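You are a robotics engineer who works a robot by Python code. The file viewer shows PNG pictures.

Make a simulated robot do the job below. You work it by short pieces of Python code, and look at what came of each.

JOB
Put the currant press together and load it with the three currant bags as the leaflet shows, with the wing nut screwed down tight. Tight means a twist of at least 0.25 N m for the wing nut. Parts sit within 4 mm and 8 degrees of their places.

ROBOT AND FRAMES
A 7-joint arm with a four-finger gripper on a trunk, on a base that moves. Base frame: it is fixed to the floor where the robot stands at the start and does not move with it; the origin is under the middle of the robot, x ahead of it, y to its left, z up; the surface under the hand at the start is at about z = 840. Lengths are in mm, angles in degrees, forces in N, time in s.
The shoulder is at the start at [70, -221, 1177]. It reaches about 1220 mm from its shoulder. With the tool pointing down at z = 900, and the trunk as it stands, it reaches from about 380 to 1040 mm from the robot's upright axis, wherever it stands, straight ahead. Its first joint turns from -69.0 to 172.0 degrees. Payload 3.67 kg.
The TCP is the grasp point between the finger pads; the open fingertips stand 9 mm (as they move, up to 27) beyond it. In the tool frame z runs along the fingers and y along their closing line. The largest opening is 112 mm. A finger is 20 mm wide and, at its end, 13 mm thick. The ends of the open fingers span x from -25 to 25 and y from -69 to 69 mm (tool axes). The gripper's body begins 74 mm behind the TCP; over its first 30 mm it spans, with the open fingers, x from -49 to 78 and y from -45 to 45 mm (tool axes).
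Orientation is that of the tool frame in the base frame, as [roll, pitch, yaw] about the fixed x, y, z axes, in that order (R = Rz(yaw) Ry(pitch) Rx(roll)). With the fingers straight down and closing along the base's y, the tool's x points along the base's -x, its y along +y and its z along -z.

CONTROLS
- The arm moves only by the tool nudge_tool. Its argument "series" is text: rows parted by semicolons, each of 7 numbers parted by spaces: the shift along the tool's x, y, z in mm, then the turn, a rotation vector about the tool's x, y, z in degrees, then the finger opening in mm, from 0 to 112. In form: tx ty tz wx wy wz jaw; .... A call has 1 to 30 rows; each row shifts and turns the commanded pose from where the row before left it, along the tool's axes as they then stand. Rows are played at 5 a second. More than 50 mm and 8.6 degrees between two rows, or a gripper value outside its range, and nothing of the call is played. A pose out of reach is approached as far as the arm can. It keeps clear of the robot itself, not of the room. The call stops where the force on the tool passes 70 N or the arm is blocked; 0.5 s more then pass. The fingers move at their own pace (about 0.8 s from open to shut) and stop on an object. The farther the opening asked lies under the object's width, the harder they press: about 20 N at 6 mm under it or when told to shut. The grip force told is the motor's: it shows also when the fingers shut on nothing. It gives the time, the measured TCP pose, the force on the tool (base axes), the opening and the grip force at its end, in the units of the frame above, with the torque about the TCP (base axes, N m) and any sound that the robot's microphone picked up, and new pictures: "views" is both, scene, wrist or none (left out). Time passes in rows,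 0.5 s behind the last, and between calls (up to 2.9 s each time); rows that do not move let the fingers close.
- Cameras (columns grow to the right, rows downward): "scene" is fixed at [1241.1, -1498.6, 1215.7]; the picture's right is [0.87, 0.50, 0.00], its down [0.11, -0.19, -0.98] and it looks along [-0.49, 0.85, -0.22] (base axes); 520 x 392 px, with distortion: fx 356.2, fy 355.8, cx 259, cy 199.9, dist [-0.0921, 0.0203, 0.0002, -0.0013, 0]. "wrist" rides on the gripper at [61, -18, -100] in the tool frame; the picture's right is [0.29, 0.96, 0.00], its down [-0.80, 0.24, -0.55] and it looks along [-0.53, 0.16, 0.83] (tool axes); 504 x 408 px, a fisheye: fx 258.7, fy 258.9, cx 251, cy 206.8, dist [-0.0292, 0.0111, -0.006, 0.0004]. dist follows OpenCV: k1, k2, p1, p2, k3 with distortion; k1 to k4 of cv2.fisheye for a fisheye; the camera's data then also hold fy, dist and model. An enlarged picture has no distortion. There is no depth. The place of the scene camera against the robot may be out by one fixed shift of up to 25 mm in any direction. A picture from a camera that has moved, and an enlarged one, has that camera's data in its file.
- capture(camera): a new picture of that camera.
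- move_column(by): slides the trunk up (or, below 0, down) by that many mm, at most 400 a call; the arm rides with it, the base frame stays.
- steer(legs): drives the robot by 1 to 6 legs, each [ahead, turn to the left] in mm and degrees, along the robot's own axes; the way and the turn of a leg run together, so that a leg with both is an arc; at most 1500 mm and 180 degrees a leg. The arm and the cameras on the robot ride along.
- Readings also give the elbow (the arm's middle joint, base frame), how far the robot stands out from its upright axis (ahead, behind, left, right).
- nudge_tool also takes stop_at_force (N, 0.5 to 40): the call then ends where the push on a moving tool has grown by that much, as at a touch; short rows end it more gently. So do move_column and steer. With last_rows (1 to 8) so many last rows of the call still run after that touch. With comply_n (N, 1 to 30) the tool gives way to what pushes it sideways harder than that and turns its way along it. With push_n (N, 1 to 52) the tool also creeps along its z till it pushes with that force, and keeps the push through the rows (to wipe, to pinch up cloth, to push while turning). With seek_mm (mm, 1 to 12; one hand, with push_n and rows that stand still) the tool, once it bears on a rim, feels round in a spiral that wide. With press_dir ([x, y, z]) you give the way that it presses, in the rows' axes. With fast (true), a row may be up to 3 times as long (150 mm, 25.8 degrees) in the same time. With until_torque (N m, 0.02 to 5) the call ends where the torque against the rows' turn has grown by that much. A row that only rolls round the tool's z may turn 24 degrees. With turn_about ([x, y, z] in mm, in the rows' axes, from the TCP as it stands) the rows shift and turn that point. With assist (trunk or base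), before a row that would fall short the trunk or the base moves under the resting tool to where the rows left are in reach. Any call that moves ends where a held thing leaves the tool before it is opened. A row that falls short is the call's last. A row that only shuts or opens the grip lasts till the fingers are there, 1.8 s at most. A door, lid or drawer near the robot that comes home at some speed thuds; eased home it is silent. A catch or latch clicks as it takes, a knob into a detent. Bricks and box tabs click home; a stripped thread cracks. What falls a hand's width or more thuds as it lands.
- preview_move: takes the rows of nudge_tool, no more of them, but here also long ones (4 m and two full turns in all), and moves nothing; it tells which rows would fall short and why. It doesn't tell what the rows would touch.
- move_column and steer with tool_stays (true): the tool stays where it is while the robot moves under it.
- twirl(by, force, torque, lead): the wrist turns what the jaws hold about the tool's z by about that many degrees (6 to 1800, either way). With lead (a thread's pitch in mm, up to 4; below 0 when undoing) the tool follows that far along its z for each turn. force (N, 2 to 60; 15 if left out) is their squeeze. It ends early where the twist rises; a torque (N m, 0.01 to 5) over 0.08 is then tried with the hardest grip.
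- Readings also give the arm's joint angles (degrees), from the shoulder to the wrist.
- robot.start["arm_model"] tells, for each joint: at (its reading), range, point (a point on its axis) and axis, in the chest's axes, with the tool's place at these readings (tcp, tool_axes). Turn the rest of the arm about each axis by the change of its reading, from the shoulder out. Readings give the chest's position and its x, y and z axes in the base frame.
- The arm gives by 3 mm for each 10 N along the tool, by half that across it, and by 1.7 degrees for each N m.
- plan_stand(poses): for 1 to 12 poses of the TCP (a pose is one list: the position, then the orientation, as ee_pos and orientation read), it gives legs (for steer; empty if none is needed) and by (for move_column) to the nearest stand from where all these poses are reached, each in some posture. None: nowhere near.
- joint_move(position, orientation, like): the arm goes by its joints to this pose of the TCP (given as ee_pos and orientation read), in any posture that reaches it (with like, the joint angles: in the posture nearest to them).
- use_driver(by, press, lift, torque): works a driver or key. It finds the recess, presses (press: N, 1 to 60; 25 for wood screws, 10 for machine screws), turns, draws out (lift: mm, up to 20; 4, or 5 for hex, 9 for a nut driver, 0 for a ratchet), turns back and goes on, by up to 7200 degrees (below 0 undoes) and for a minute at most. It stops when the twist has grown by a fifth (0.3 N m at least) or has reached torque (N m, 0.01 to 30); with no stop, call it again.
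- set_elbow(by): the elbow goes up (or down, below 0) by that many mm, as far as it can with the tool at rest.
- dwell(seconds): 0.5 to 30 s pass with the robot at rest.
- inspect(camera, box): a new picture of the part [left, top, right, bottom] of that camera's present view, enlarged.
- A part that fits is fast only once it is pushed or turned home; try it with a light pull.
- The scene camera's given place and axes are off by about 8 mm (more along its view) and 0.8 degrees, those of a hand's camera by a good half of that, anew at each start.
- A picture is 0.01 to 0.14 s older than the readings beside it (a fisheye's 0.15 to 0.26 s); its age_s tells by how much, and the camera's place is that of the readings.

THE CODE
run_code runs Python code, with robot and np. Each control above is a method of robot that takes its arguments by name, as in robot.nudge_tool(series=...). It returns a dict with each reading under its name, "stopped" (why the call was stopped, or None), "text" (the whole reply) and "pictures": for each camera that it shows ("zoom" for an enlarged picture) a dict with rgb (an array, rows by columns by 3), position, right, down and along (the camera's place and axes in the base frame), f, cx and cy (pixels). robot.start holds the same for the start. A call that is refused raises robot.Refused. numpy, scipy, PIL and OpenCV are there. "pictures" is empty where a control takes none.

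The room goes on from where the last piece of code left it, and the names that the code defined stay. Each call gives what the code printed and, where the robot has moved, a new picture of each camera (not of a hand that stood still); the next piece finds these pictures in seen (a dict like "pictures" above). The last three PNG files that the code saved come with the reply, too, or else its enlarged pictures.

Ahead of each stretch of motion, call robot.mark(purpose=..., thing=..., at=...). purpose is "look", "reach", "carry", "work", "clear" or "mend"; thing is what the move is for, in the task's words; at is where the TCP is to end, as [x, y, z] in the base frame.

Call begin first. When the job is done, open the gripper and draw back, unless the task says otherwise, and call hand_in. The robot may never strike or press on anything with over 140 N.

Request:
begin()

```text
The code runs in /workdir/runs/start0.
time_s: 0.0
ee_pos: [650.5, -122.8, 1190.5]
orientation: [179.9, 0.0, -180.0]
wrist_force: [-0.5, -0.4, 0.4]
torque: [-0.02, 0.01, 0.01]
grip_width: 111.9
grip_force: 0.1
joint angles: [163.1, 1.9, 12.9, 110.0, -6.8, -54.0, 15.9]
elbow: [255.1, -231.8, 1663.9]
trunk travel left (down, up): [-625.0, 215.0]
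robot x, y, heading: [0.4, 4.3, -0.0]
stands out: [714.0, 280.0, 300.0, 300.0]
chest position: [1.0, 0.8, 1176.6]
chest axes: [[1.0, 0.0, -0.0001], [0.0, 1.0, 0.0003], [0.0001, -0.0003, 1.0]]
at 0 s; pictures: scene, wrist
```

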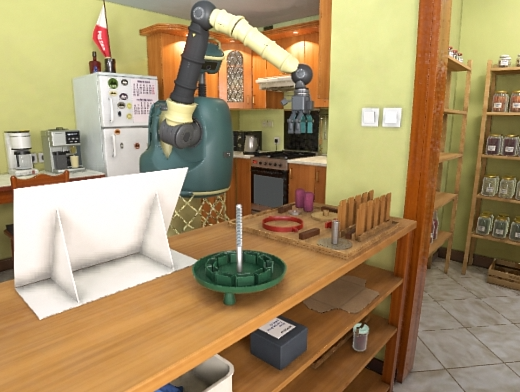

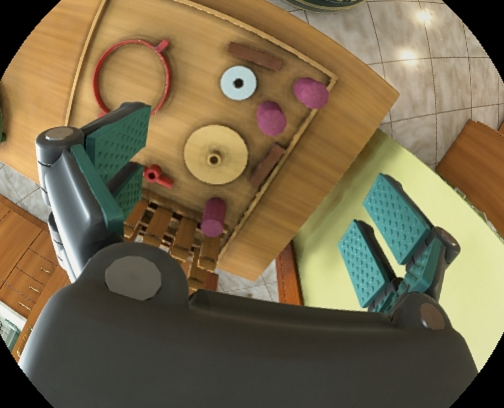

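```python
import json
from PIL import Image
print(robot.start.keys())
print(robot.start['arm_model'])
for k,v in robot.start['pictures'].items():
    print(k,{a:b for a,b in v.items() if a!='rgb'})
r=robot.inspect(camera='scene',box=[235,170,420,280])
Image.fromarray(r['pictures']['zoom']['rgb']).save('a.png')
print(r['pictures']['zoom']['rgb'].shape, {a:b for a,b in r['pictures']['zoom'].items() if a!='rgb'})
r=robot.inspect(camera='scene',box=[180,190,300,315])
Image.fromarray(r['pictures']['zoom']['rgb']).save('b.png')
r=robot.inspect(camera='wrist',box=[70,10,350,300])
Image.fromarray(r['pictures']['zoom']['rgb']).save('c.png')
print(r['text'])
```

```text
dict_keys(['stopped', 'text', 'time_s', 'ee_pos', 'orientation', 'wrist_force', 'torque', 'grip_width', 'grip_force', 'joint angles', 'elbow', 'trunk travel left (down, up)', 'robot x, y, heading', 'stands out', 'chest position', 'chest axes', 'pictures', 'arm_model'])
{'at': [163.06, 1.92, 12.94, 110.0, -6.84, -54.04, 15.89], 'range': [[-66.0, 170.0], [-23.0, 147.0], [-147.0, 147.0], [2.0, 144.0], [-164.0, 164.0], [-115.0, 115.0], [-172.0, 172.0]], 'point': [[69.8, -135.9, 0.1], [69.8, -221.2, 0.1], [115.2, -226.4, 149.3], [255.3, -230.3, 487.2], [396.6, -194.6, 426.4], [650.8, -122.3, 234.8], [650.8, -122.3, 179.8]], 'axis': [[0.0, -1.0, 0.0003], [0.9567, -0.0001, -0.2912], [0.291, -0.0332, 0.9561], [-0.2047, 0.9741, 0.0961], [0.7786, 0.2215, -0.5871], [0.2739, -0.9618, 0.0003], [0.0002, -0.0003, -1.0]], 'slides': [False, False, False, False, False, False, False], 'tcp': [650.8, -122.3, 13.3], 'tool_axes': [[-1.0, 0.0, -0.0002], [0.0, 1.0, -0.0003], [0.0002, -0.0003, -1.0]]}
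scene {'position': array([ 1241.1, -1498.6,  1215.7]), 'right': array([0.8664, 0.4993, 0.    ]), 'down': array([ 0.1087, -0.1886, -0.976 ]), 'along': array([-0.4873,  0.8457, -0.2177]), 'f': 356.2, 'cx': 259.0, 'cy': 199.9, 'fy': 355.8, 'dist': array([-0.0921,  0.0203,  0.0002, -0.0013,  0.    ]), 'model': 'radial', 'age_s': 0.109}
wrist {'position': array([ 589.3, -140.3, 1289.7]), 'right': array([-2.885e-01,  9.575e-01,  5.000e-04]), 'down': array([0.797 , 0.2399, 0.5544]), 'along': array([ 0.5307,  0.1603, -0.8322]), 'f': 258.7, 'cx': 251.0, 'cy': 206.8, 'fy': 258.9, 'dist': array([-0.0292,  0.0111, -0.006 ,  0.0004]), 'model': 'fisheye', 'age_s': 0.181}
(392, 520, 3) {'position': array([ 1241.1, -1498.6,  1215.7]), 'right': array([0.8664, 0.4993, 0.    ]), 'down': array([ 0.1087, -0.1886, -0.976 ]), 'along': array([-0.4873,  0.8457, -0.2177]), 'f': 978.9, 'cx': 66.0, 'cy': 124.7, 'age_s': 0.109}
1.09 times; it has an f, cx and cy of its own
at 0 s; pictures: a.png, b.png, c.png
```

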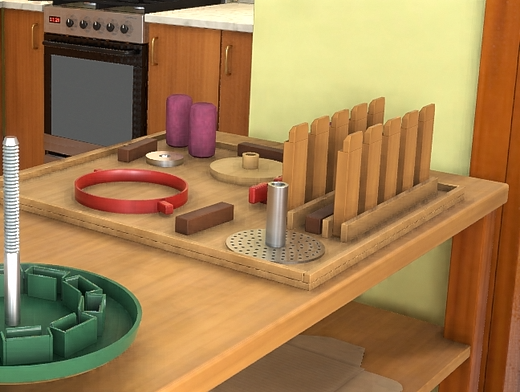

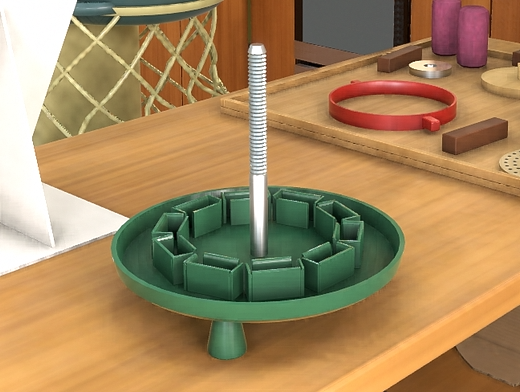

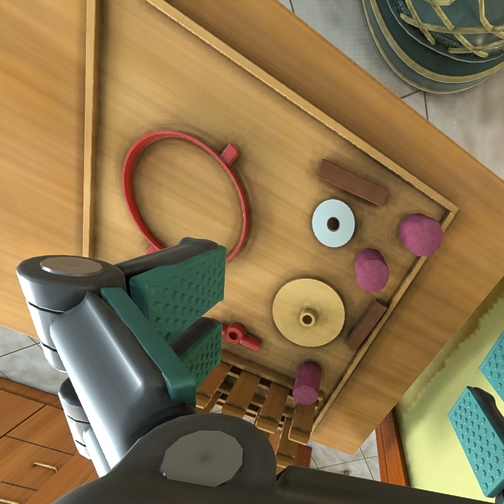

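```python
import cv2
from scipy.spatial.transform import Rotation as Rot
np.set_printoptions(precision=1,suppress=True,linewidth=160)
def ray(p,u,v):
    fy=p.get('fy',p['f'])
    K=np.array([[p['f'],0,p['cx']],[0,fy,p['cy']],[0,0,1.]])
    pt=np.array([[[u,v]]],float)
    m=p.get('model')
    if m=='fisheye': x,y=cv2.fisheye.undistortPoints(pt,K,np.array(p['dist'],float))[0,0]
    elif m=='radial': x,y=cv2.undistortPoints(pt,K,np.array(p['dist'],float))[0,0]
    else: x,y=(u-p['cx'])/p['f'],(v-p['cy'])/fy
    d=x*np.array(p['right'])+y*np.array(p['down'])+np.array(p['along'])
    return d/np.linalg.norm(d)
def bp(p,u,v,z):
    d=ray(p,u,v); o=np.array(p['position']); return o+d*(z-o[2])/d[2]
def proj(p,P):
    P=np.atleast_2d(np.array(P,float)); q=P-np.array(p['position'])
    c=np.stack([q@np.array(p['right']),q@np.array(p['down']),q@np.array(p['along'])],1)
    fy=p.get('fy',p['f']); m=p.get('model')
    if m=='fisheye':
        r=np.hypot(c[:,0],c[:,1]); th=np.arctan2(r,c[:,2]); k=p['dist']
        td=th*(1+k[0]*th**2+k[1]*th**4+k[2]*th**6+k[3]*th**8); s=td/np.maximum(r,1e-9)
        x,y=c[:,0]*s,c[:,1]*s
    else:
        x,y=c[:,0]/c[:,2],c[:,1]/c[:,2]
        if m=='radial':
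            k1,k2,p1,p2,k3=p['dist']; r2=x*x+y*y; g=1+k1*r2+k2*r2**2+k3*r2**3
            x,y=x*g+2*p1*x*y+p2*(r2+2*x*x), y*g+p1*(r2+2*y*y)+2*p2*x*y
    return np.stack([p['f']*x+p['cx'],fy*y+p['cy']],1)
def tri(obs):
    A=np.zeros((3,3));b=np.zeros(3)
    for p,u,v in obs:
        d=ray(p,u,v);M=np.eye(3)-np.outer(d,d);A+=M;b+=M@np.array(p['position'])
    X=np.linalg.solve(A,b)
    return X,[float(np.linalg.norm(np.cross(X-np.array(p['position']),ray(p,u,v)))) for p,u,v in obs]
S0=robot.start['pictures']['scene'];W0=robot.start['pictures']['wrist']
for n,(u,v) in dict(leaf_bl=(40,319),leaf_br=(197,261),leaf_fl=(15,287),leaf_fr=(170,250),foot=(229,303),trayc=(346,260),trayr=(401,226),tablecorner=(416,222)).items():
    print(n,bp(S0,u,v,840))
print('base rim',bp(S0,239,268,880),bp(S0,239,268,890))
for n,(u,v) in dict(ring=(132,80),washer=(238,83),plate=(216,154),bag1=(310,92),bag2=(271,118),bag3=(214,215),nut=(153,174),trayc=(337,78),tablec=(399,94),tablec2=(256,280)).items():
    print(n,bp(W0,u,v,850))
def zoom(cam,box,name=None):
    r=robot.inspect(camera=cam,box=[int(b) for b in box]); p=r['pictures']['zoom']
    if name: Image.fromarray(p['rgb']).save(name)
    return p
Z1=zoom('scene',[325,180,405,262],'a.png')
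Z2=zoom('scene',[255,180,345,248],'b.png')
Z3=zoom('scene',[0,150,210,330],'c.png')
```

```text
leaf_bl [  565.3 -1189.2   840. ]
leaf_br [ 637.8 -792.4  840. ]
leaf_fl [  373.5 -1145.2   840. ]
leaf_fr [ 513.3 -766.9  840. ]
foot [ 845.8 -939.5  840. ]
trayc [ 991.4 -582.2  840. ]
trayr [1075.6 -161.   840. ]
tablecorner [1119.   -75.9  840. ]
base rim [ 814.2 -851.2  880. ] [ 826.9 -870.4  890. ]
ring [ 673.  -334.1  850. ]
washer [ 640.2 -147.2  850. ]
plate [ 776.9 -150.6  850. ]
bag1 [616.9 -27.2 850. ]
bag2 [683.5 -75.6 850. ]
bag3 [ 911.9 -124.1  850. ]
nut [ 850.9 -265.   850. ]
trayc [575.1   8.7 850. ]
tablec [548.4 135.8 850. ]
tablec2 [1085.6   23.1  850. ]
at 0 s; pictures: a.png, b.png, c.png
```

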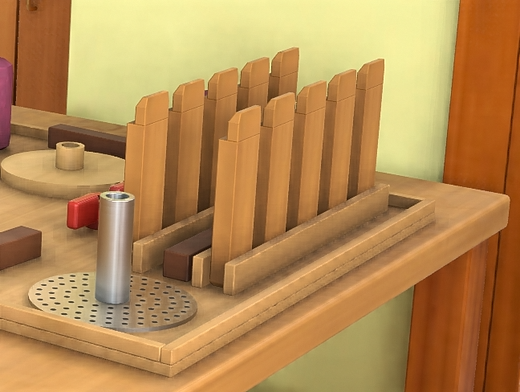

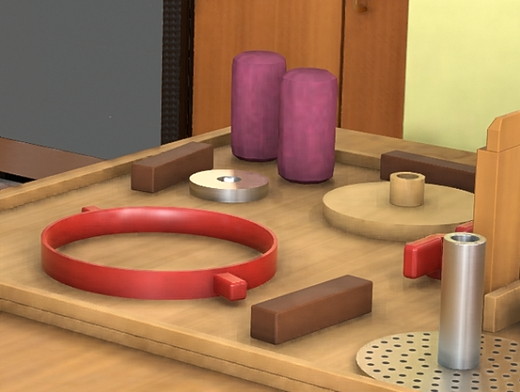

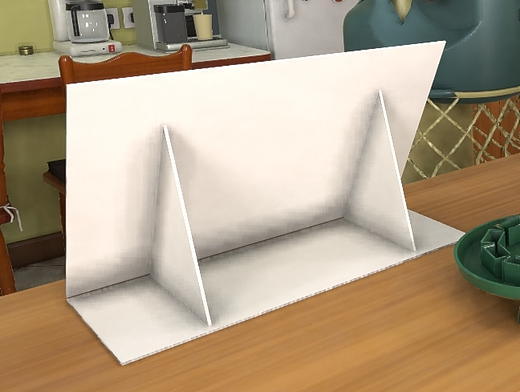

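```python
for uv in [(0,283),(170,236),(210,225),(416,222),(402,229),(300,290),(128,391),(200,348)]:
    print(uv,bp(S0,*uv,840))
for uv in [(399,94),(330,40),(275,0),(256,280),(330,190),(0,160),(38,185)]:
    print('w',uv,bp(W0,*uv,840))
Za=zoom('wrist',[190,30,340,150],'a.png')
Zb=zoom('wrist',[120,140,260,300],'b.png')
Zc=zoom('scene',[190,195,290,310],'c.png')
print({a:b for a,b in Za.items() if a!='rgb'},Za['rgb'].shape)
```

```text
(0, 283) [  319. -1155.   840.]
(170, 236) [ 419.5 -668.6  840. ]
(210, 225) [ 456.1 -497.9  840. ]
(416, 222) [1119.   -75.9  840. ]
(402, 229) [1084.6 -198.7  840. ]
(300, 290) [ 952.1 -809.8  840. ]
(128, 391) [  867.8 -1227.2   840. ]
(200, 348) [  891.7 -1092.8   840. ]
w (399, 94) [547.5 142.  840. ]
w (330, 40) [514.1 -23.5 840. ]
w (275, 0) [ 478.8 -132.7  840. ]
w (256, 280) [1096.9   26.8  840. ]
w (330, 190) [788.8  91.1 840. ]
w (0, 160) [ 928.5 -779.   840. ]
w (38, 185) [ 971.5 -609.2  840. ]
{'position': array([ 589.3, -140.3, 1289.7]), 'right': array([-0.3,  1. ,  0. ]), 'down': array([0.8, 0.2, 0.6]), 'along': array([ 0.5,  0.2, -0.8]), 'f': 685.6, 'cx': 200.9, 'cy': 629.1, 'age_s': 0.181} (504, 504, 3)
at 0 s; pictures: a.png, b.png, c.png
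```

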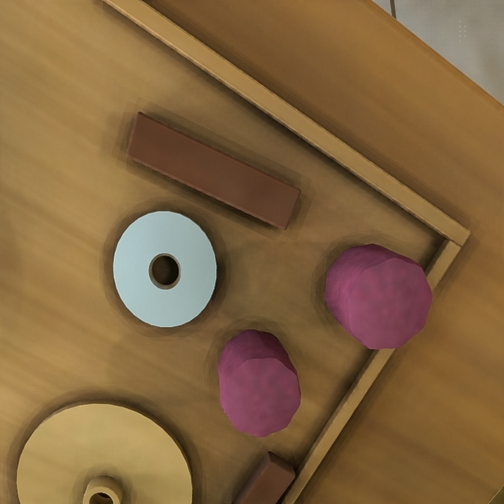

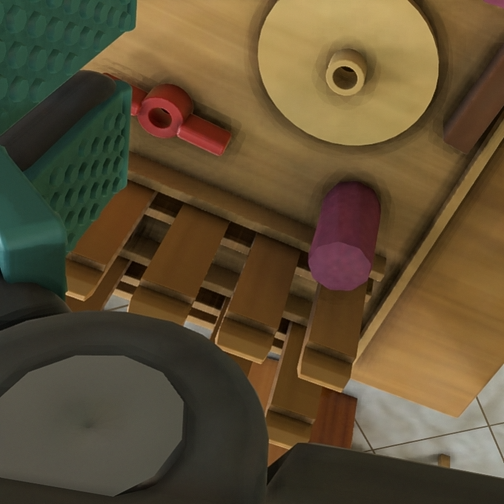

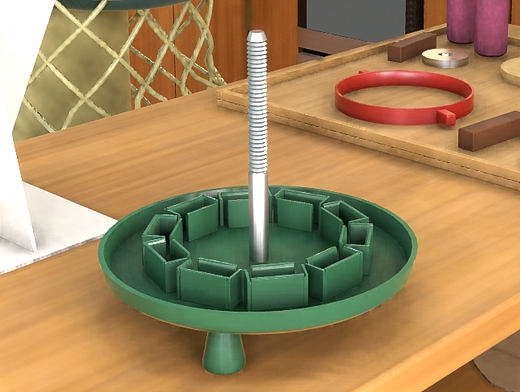

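```python
print('washer',tri([(Z2,229,179),(Za,164,270)]))
print('hub',tri([(Z2,407,176),(Zb,346,76)]))
print('bag1 top',tri([(Z2,259,57),(Za,388,299)]))
print('bag2 top',tri([(Z2,309,74),(Za,264,393)]))
print('stave tops',tri([(Z1,286,50),(Zb,326,380)]))
print('tray corner',tri([(Z2,245,124),(Za,465,234)]))
for z in [840,850,855]:
    print(z,'foot',bp(Zc,225,366,z),'perf',bp(Z1,113,298,z))
for z in [870,880,890]:
    print(z,'post',bp(Zc,259,256,z),bp(Zc,100,247,z+15),bp(Zc,418,247,z+15))
for uv in [(230,290),(385,215),(140,272)]: print(bp(Z1,*uv,850))
def pose(x,y,z,yaw=180): return [x,y,z,180,0,yaw]
P=[pose(810,-850,920),pose(810,-850,1180),pose(1030,-150,930),pose(1030,-150,1100),pose(1000,-420,930),pose(617,-27,900),pose(640,-330,870),pose(900,-520,900)]
r=robot.plan_stand(poses=P);print(r['text'])
```

```text
washer (array([ 640.3, -147.5,  838.5]), [0.8737124586002405, 0.8737124586001969])
hub (array([ 781.2, -151.5,  860.6]), [2.847938220054772, 2.8479382200548193])
bag1 top (array([612.7, -34.5, 909.5]), [0.2152966434245346, 0.21529664342469707])
bag2 top (array([673.8, -79.1, 910. ]), [0.7982060522495077, 0.7982060522493846])
stave tops (array([ 950.9, -116.3,  957.8]), [5.679098089566971, 5.679098089566627])
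tray corner (array([577. ,  13.6, 841.2]), [3.552267959898459, 3.552267959898382])
840 foot [ 846.6 -938.4  840. ] perf [ 919.1 -461.2  840. ]
850 foot [ 857.1 -953.3  850. ] perf [ 927.7 -488.8  850. ]
855 foot [ 862.3 -960.8  855. ] perf [ 932.  -502.7  855. ]
870 post [ 811.5 -844.9  870. ] [ 728.3 -914.9  885. ] [ 915.8 -806.8  885. ]
880 post [ 824.  -863.8  880. ] [ 743.8 -932.5  895. ] [ 925.7 -827.7  895. ]
890 post [ 836.4 -882.7  890. ] [ 759.3 -950.2  905. ] [ 935.5 -848.6  905. ]
[ 989.7 -435.   850. ]
[1047.4 -203.3  850. ]
[ 926.9 -428.5  850. ]
legs: [[0.0, -26.6], [167.7, 0.0], [0.0, 41.6]]
by: 100.0
at 0 s; pictures: scene, wrist
```

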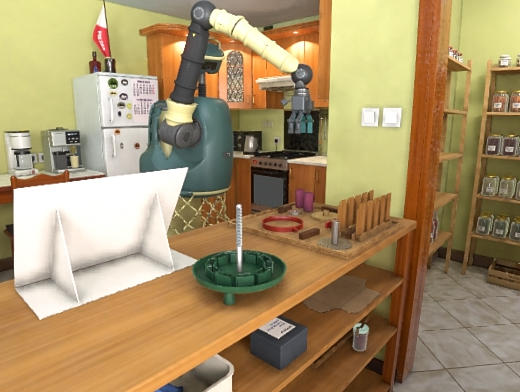

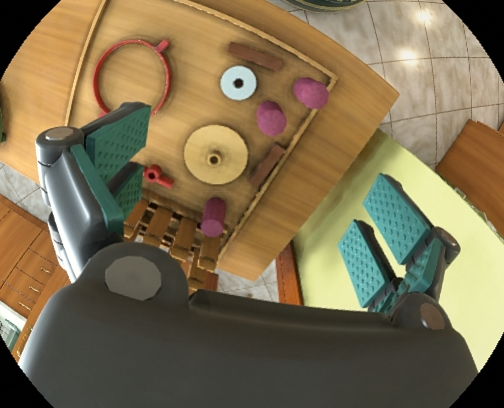

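```python
Zd=zoom('wrist',[230,0,420,60],'a.png')
Ze=zoom('scene',[120,60,260,250],'b.png')
for uv in [(290,0),(300,8),(325,12),(350,9),(365,0)]:
    print(uv,bp(W0,*uv,100),bp(W0,*uv,300))
# leaflet top corners: intersect with vertical planes at its ends
for uv,ref in [((14,190),(430,-1150)),((188,167),(540,-780))]:
    d=ray(S0,*uv);o=S0['position'];t=np.linalg.norm(np.array(ref)-o[:2])/np.linalg.norm(d[:2]);print(o+d*t)
d=ray(S0,239,204);o=S0['position'];t=np.linalg.norm(np.array([812,-845])-o[:2])/np.linalg.norm(d[:2]);print('post top',o+d*t)
```

```text
(290, 0) [273.5 -59.1 100. ] [326.6 -72.8 300. ]
(300, 8) [295.5  -6.3 100. ] [344.9 -28.8 300. ]
(325, 12) [267.8 103.7 100. ] [321.8  62.7 300. ]
(350, 9) [197.3 207.  100. ] [263.2 148.6 300. ]
(365, 0) [112.2 260.2 100. ] [192.4 192.9 300. ]
[  434.4 -1140.   1078.2]
[ 578.4 -744.4 1090.1]
post top [ 812.4 -844.7 1032.1]
at 0 s; pictures: a.png, b.png
```

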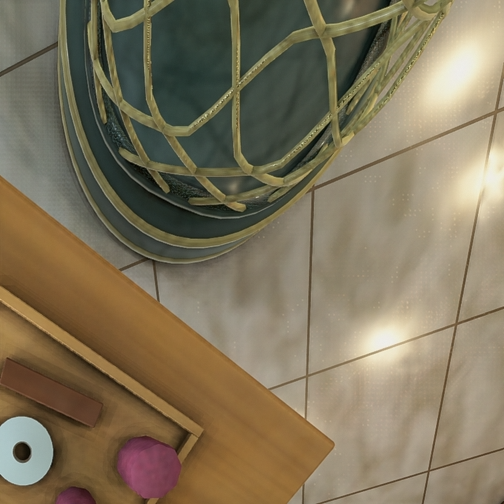

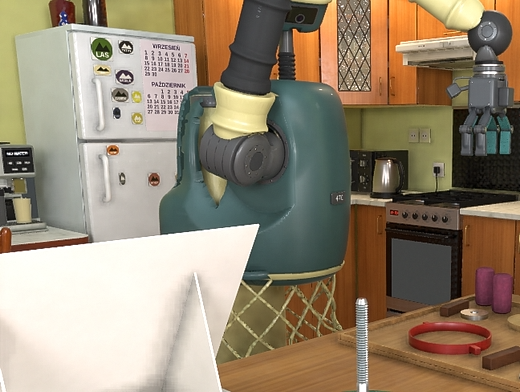

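```python
robot.mark(purpose='look',thing='leaflet',at=[282,-836,1190])
r=robot.steer(legs=[[0,-63],[225,0]]);print(r['text'])
W1=robot.capture(camera='wrist')['pictures']['wrist']
```

```text
time_s: 4.3
ee_pos: [305.2, -834.8, 1188.2]
orientation: [-180.0, -0.4, 118.1]
wrist_force: [0.6, -0.6, -0.5]
torque: [0.05, 0.03, -0.03]
grip_width: 111.9
grip_force: 0.0
joint angles: [163.0, 1.9, 12.9, 109.9, -6.8, -54.2, 15.8]
elbow: [23.0, -534.6, 1664.8]
trunk travel left (down, up): [-625.0, 215.0]
robot x, y, heading: [104.6, -197.6, -61.9]
stands out: [718.0, 280.0, 300.0, 301.0]
chest position: [106.4, -203.2, 1177.1]
chest axes: [[0.4705, -0.8824, -0.0025], [0.8824, 0.4705, 0.0005], [0.0007, -0.0024, 1.0]]
at 4 s; pictures: scene, wrist
```

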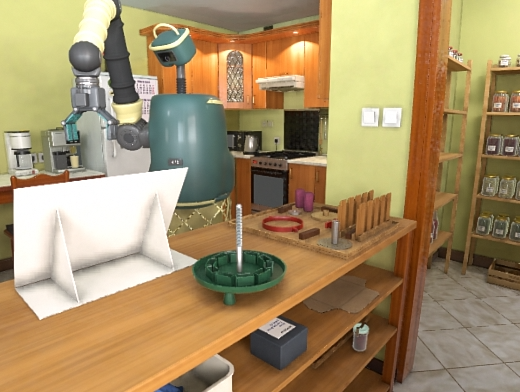

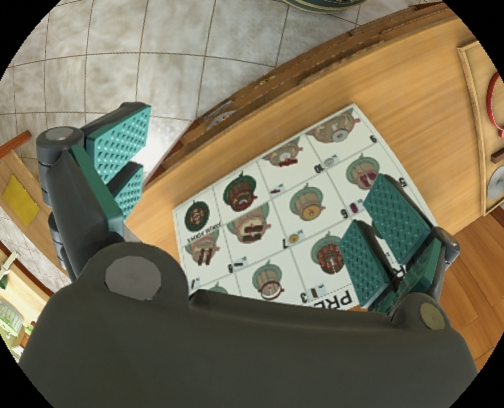

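```python
def zrot(cam,box,name,k=2,s=2):
    p=zoom(cam,box); im=Image.fromarray(np.rot90(p['rgb'],k).copy()); im=im.resize((im.width*s,im.height*s),Image.LANCZOS); im.save(name); return p
L1=[zrot('wrist',[165,95,445,320],'a.png'),zrot('wrist',[170,165,290,300],'b.png'),zrot('wrist',[260,100,400,240],'c.png')]
```

```text
at 4 s; pictures: a.png, b.png, c.png
```

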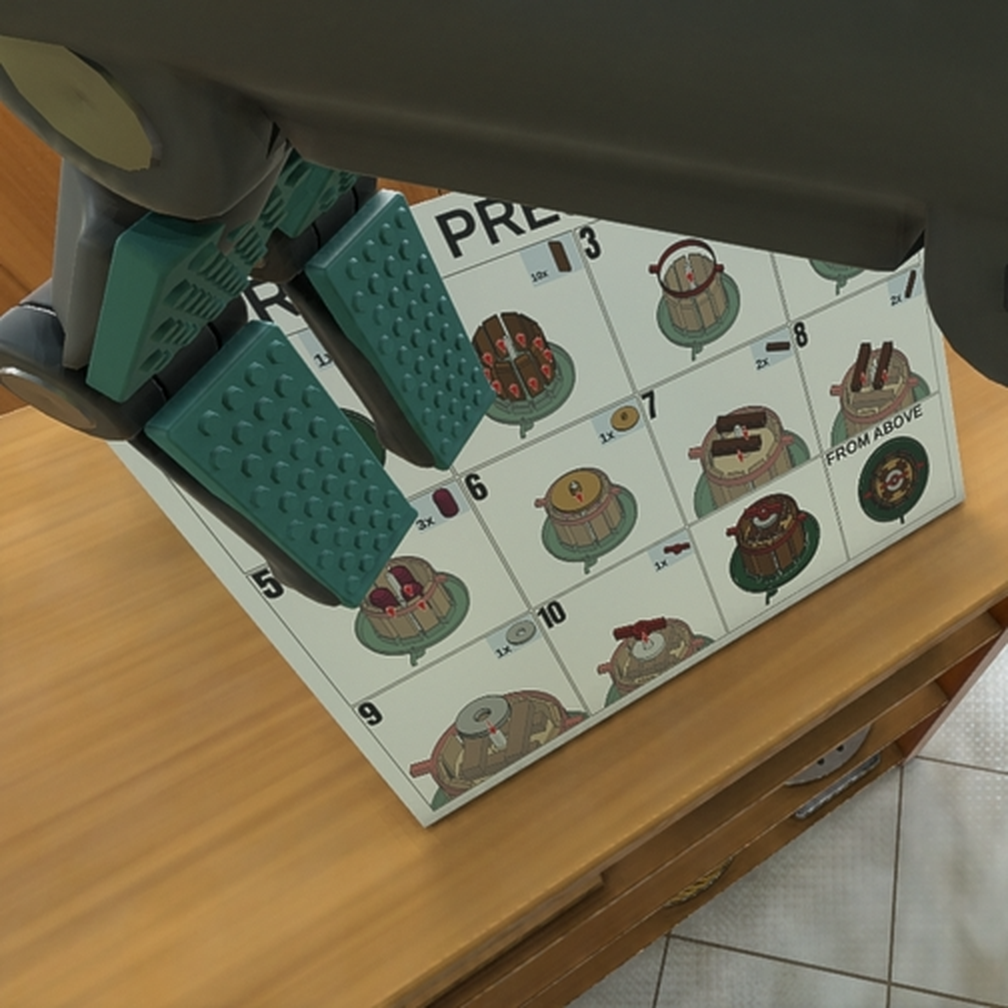

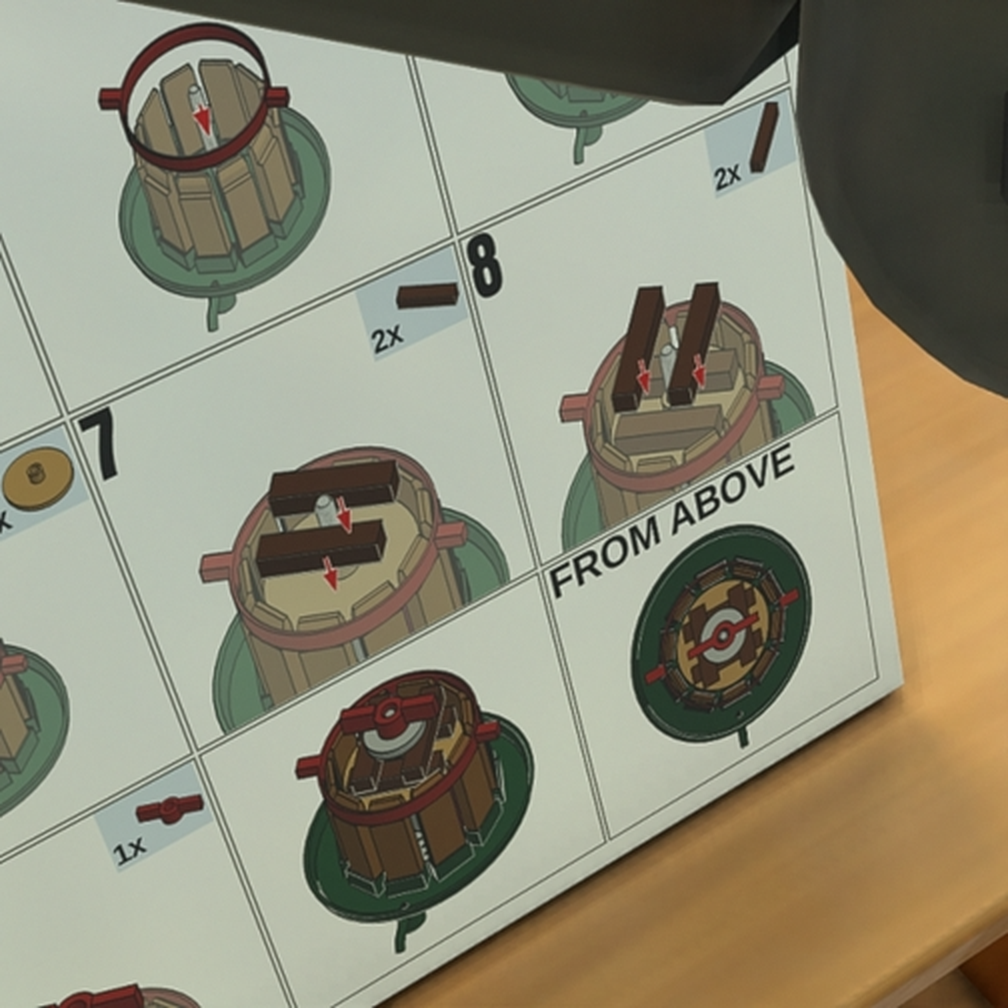

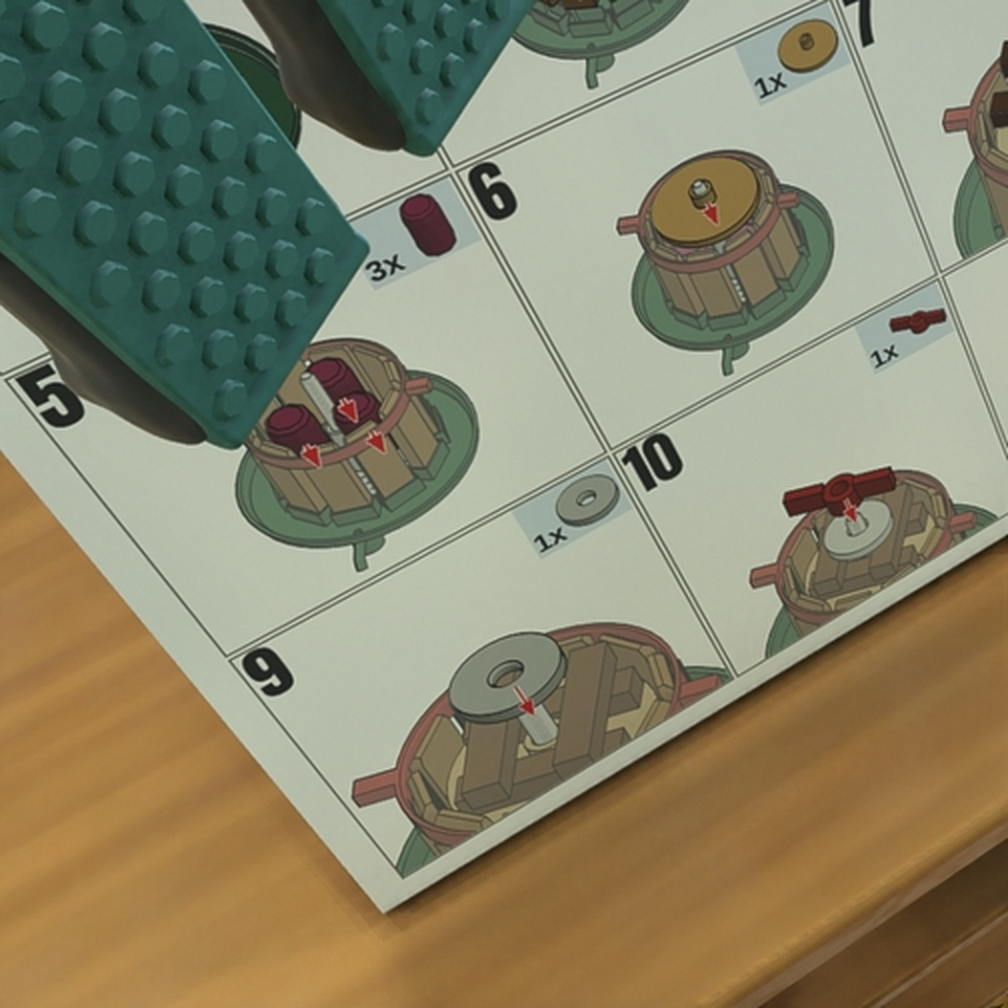

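```python
from scipy.spatial.transform import Slerp
ST={'r':r}
def RM(o): return Rot.from_euler('xyz',o,degrees=True).as_matrix()
def cur():
    r=ST['r']; return np.array(r['ee_pos'],float),RM(r['orientation'])
def down(yaw):  # fingers straight down; tool x points along azimuth yaw
    return RM([180,0,yaw])
def rep(r):
    print('t',r['time_s'],'pos',r['ee_pos'],'ori',r['orientation'],'F',r['wrist_force'],'T',r['torque'],'w',r['grip_width'],'gf',r['grip_force'],'stop',r['stopped'])
    print('   J',r['joint angles'])
    known=('time_s','ee_pos','orientation','wrist_force','torque:','grip_width','grip_force','joint angles','elbow','trunk travel','robot x','stands out','chest ')
    ex=[l for l in r['text'].split('\n') if not l.startswith(known)]
    if ex: print('   ',ex)
def rows_from(poses,p0=None,R0=None):
    if p0 is None: p0,R0=cur()
    out=[]
    for p,R,j in poses:
        d=R0.T@(np.array(p)-p0); w=Rot.from_matrix(R0.T@R).as_rotvec(degrees=True)
        out.append('%.2f %.2f %.2f %.3f %.3f %.3f %.1f'%(*d,*w,j)); p0,R0=np.array(p,float),R
    return '; '.join(out)
def nudge(series,**kw):
    kw.setdefault('views','none')
    r=robot.nudge_tool(series=series,**kw); ST['r']=r; rep(r); return r
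ST['r']=r
ax=np.array([0.29,0.957,0])*-7
robot.mark(purpose='look',thing='leaflet',at=[305,-835,1188])
r=nudge('; '.join(['0 0 0 %.2f %.2f 0 112'%(ax[0],ax[1])]*4))
W2=robot.capture(camera='wrist')['pictures']['wrist']
L2=zrot('wrist',[150,5,450,250],'a.png')
```

```text
t 5.6 pos [303.1, -832.1, 1190.9] ori [171.3, 26.7, 115.8] F [1.0, -0.3, 0.2] T [0.01, -0.01, -0.04] w 111.9 gf 0.1 stop None
   J [169.7, 10.0, 15.2, 124.8, -26.3, -21.4, 32.9]
    ["joints allow a turn about the tool's z of: [140.0, -240.0]"]
at 6 s; pictures: scene, wrist, a.png
```

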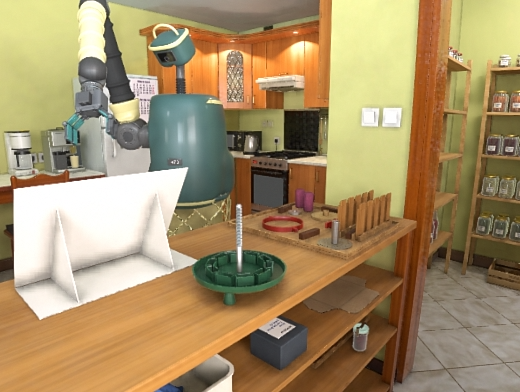

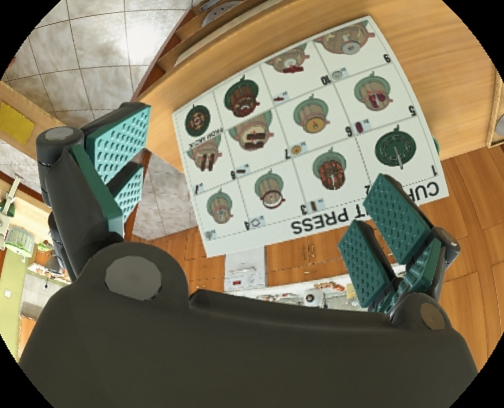

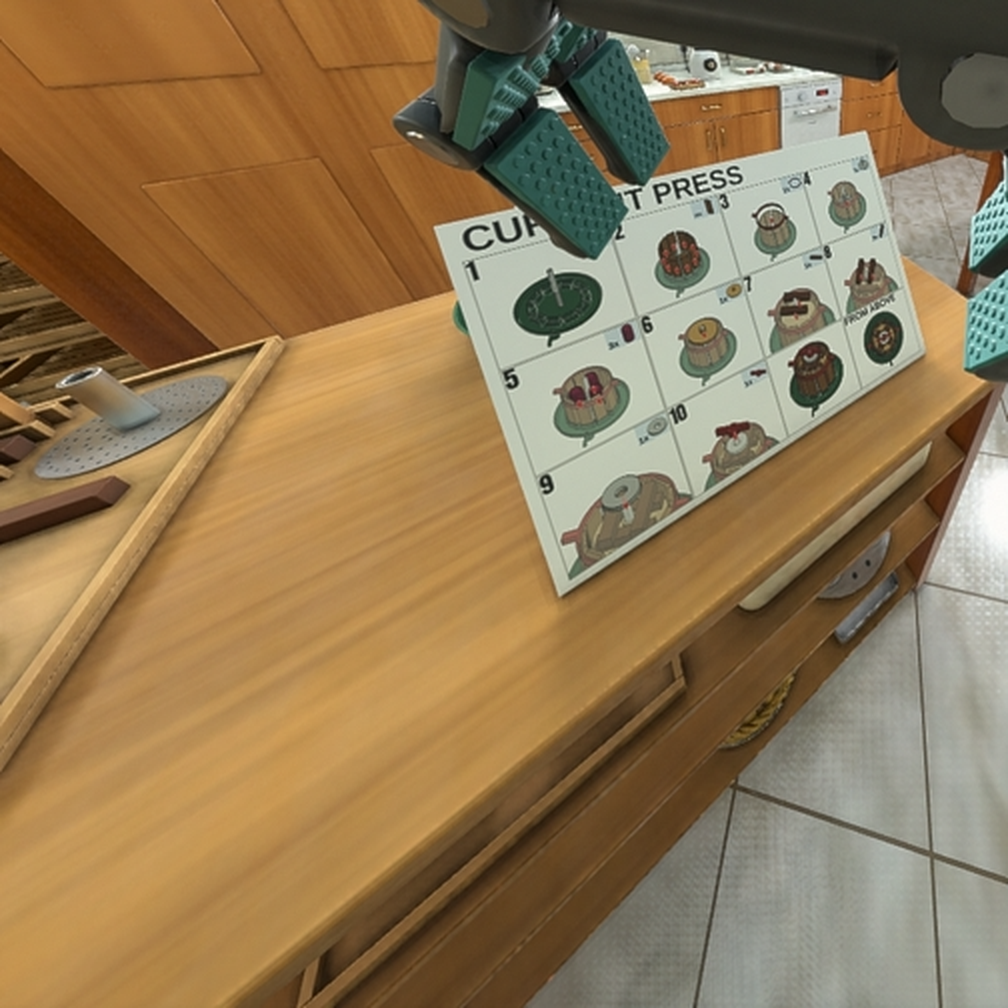

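```python
def unrot(u,v): return 503-u/2+0.25,503-v/2+0.25
cs={'TL':(435,226),'TR':(865,131),'BR':(925,355),'BL':(560,596)}
rays={k:ray(L2,*unrot(*v)) for k,v in cs.items()}
BL=tri([(L2,*unrot(*cs['BL'])),(L1[0],*unrot(427,826))]);print(BL)
BR=tri([(L2,*unrot(*cs['BR'])),(L1[0],*unrot(964,502))]);print(BR)
# parallelogram: TL+BR=TR+BL
A=np.stack([rays['TL'],rays['BR'],-rays['TR']],1); s=np.linalg.solve(A,rays['BL'])
o=np.array(L2['position']); t=(828-o[2])/rays['BL'][2]
C={'BL':o+t*rays['BL'],'TL':o+t*s[0]*rays['TL'],'BR':o+t*s[1]*rays['BR'],'TR':o+t*s[2]*rays['TR']};print(C)
ex=C['TR']-C['TL'];ey=C['BL']-C['TL'];print(np.linalg.norm(ex),np.linalg.norm(ey),ex@ey/np.linalg.norm(ex)/np.linalg.norm(ey))
def rect(a0,a1,b0,b1,W=700):
    H=int(W*(b1-b0)*np.linalg.norm(ey)/((a1-a0)*np.linalg.norm(ex)))
    aa,bb=np.meshgrid(np.linspace(a0,a1,W),np.linspace(b0,b1,H))
    P=C['TL']+aa.reshape(-1,1)*ex+bb.reshape(-1,1)*ey
    uv=proj(W2,P); box=[uv[:,0].min()-2,uv[:,1].min()-2,uv[:,0].max()+3,uv[:,1].max()+3]
    p=zoom('wrist',box); m=proj(p,P).reshape(H,W,2).astype(np.float32)
    return cv2.remap(p['rgb'],m[...,0],m[...,1],cv2.INTER_CUBIC)
pan={}
for i in range(3):
    for j in range(4):
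        pan[i,j]=rect(0.01+j*0.245,0.01+(j+1)*0.245,0.12+i*0.285,0.12+(i+1)*0.285+0.01,600)
for i,n in enumerate('abc'):
    h=min(pan[i,j].shape[0] for j in range(4))
    Image.fromarray(np.vstack([np.hstack([pan[i,0][:h],pan[i,1][:h]]),np.hstack([pan[i,2][:h],pan[i,3][:h]])])).save(n+'.png')
```

```text
(array([ 447.5, -705.7,  830.6]), [1.5757914168873732, 1.5757914168873661])
(array([  355.7, -1128.7,   826.8]), [0.7995095633308225, 0.7995095633306076])
{'BL': array([ 449.7, -704. ,  828. ]), 'TL': array([ 599.6, -735.8, 1100.2]), 'BR': array([  355.4, -1125.4,   829.9]), 'TR': array([  505.3, -1157.2,  1102.2])}
431.8689899187771 312.4034345804141 0.0015190434197307878
at 6 s; pictures: a.png, b.png, c.png
```

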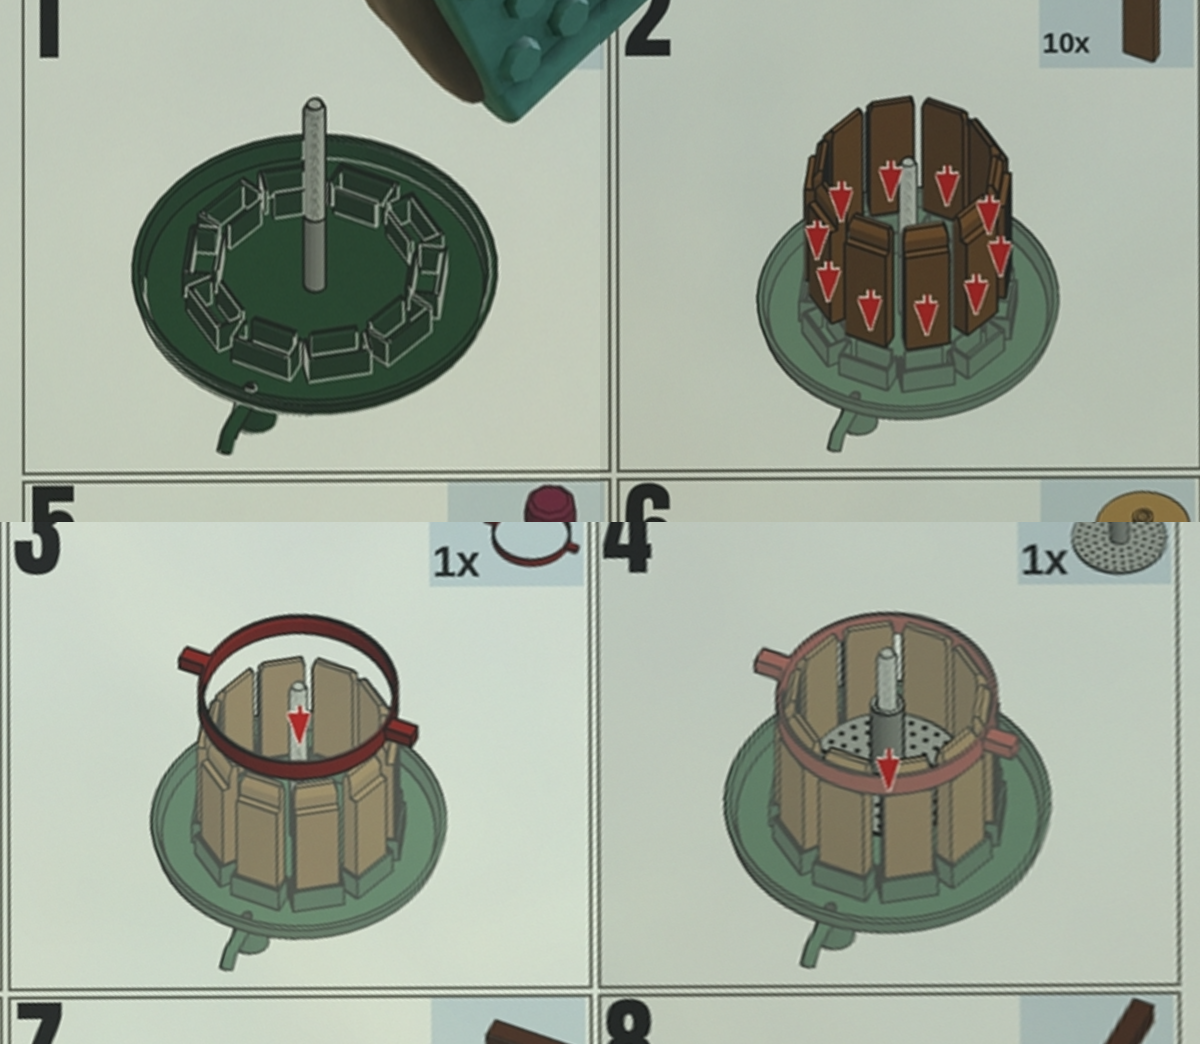

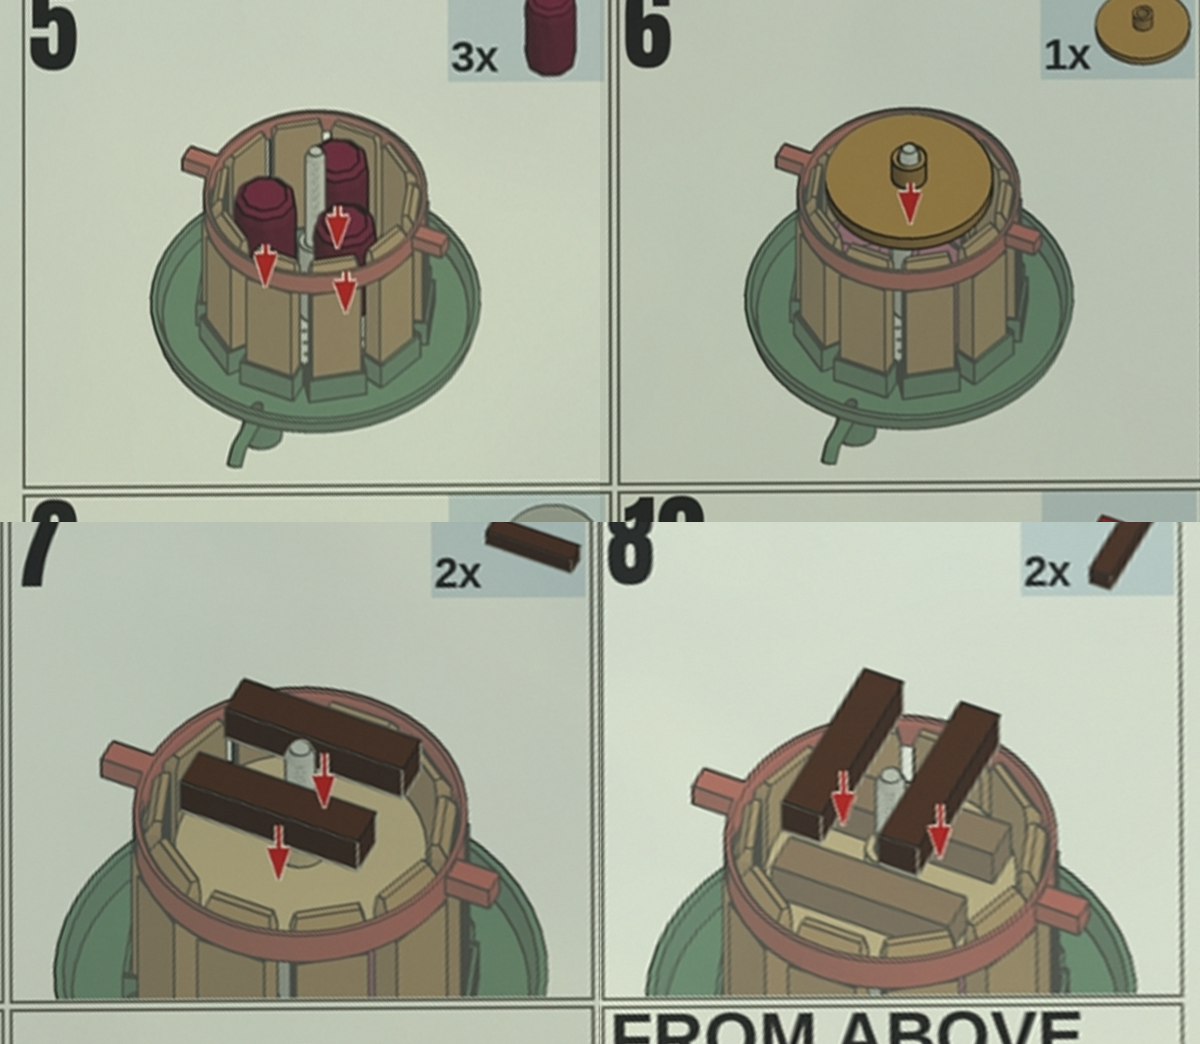

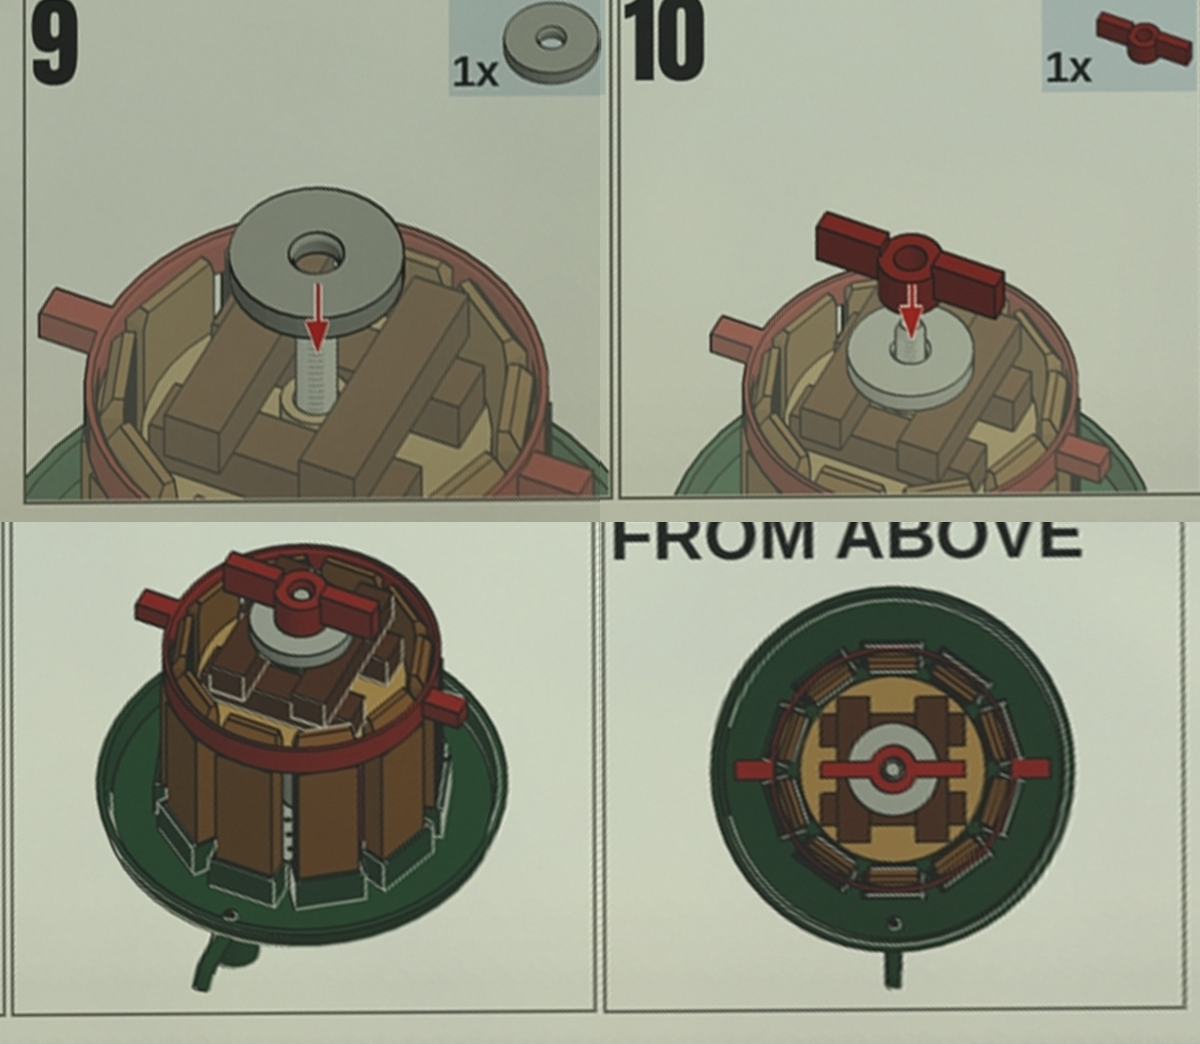

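```python
Ltop=rect(0.775,0.96,0.72,0.96,1000);Image.fromarray(Ltop).save('a.png')
Lbag=rect(0.06,0.23,0.44,0.68,1000);Image.fromarray(Lbag).save('b.png')
L2a=rect(0.30,0.50,0.09,0.39,700);L3a=rect(0.54,0.74,0.09,0.39,700)
Image.fromarray(np.hstack([L2a,L3a])).save('c.png')
Lring=rect(0.52,0.73,0.70,0.97,1000); L7=rect(0.51,0.74,0.44,0.69,1000);L8=rect(0.76,0.99,0.44,0.69,1000);L4=rect(0.78,0.99,0.09,0.39,1000);L1p=rect(0.05,0.23,0.15,0.39,1000);L6=rect(0.30,0.47,0.44,0.68,1000)
ZS=[zoom('wrist',[440,60,504,160])]
```

```text
at 6 s; pictures: a.png, b.png, c.png
```

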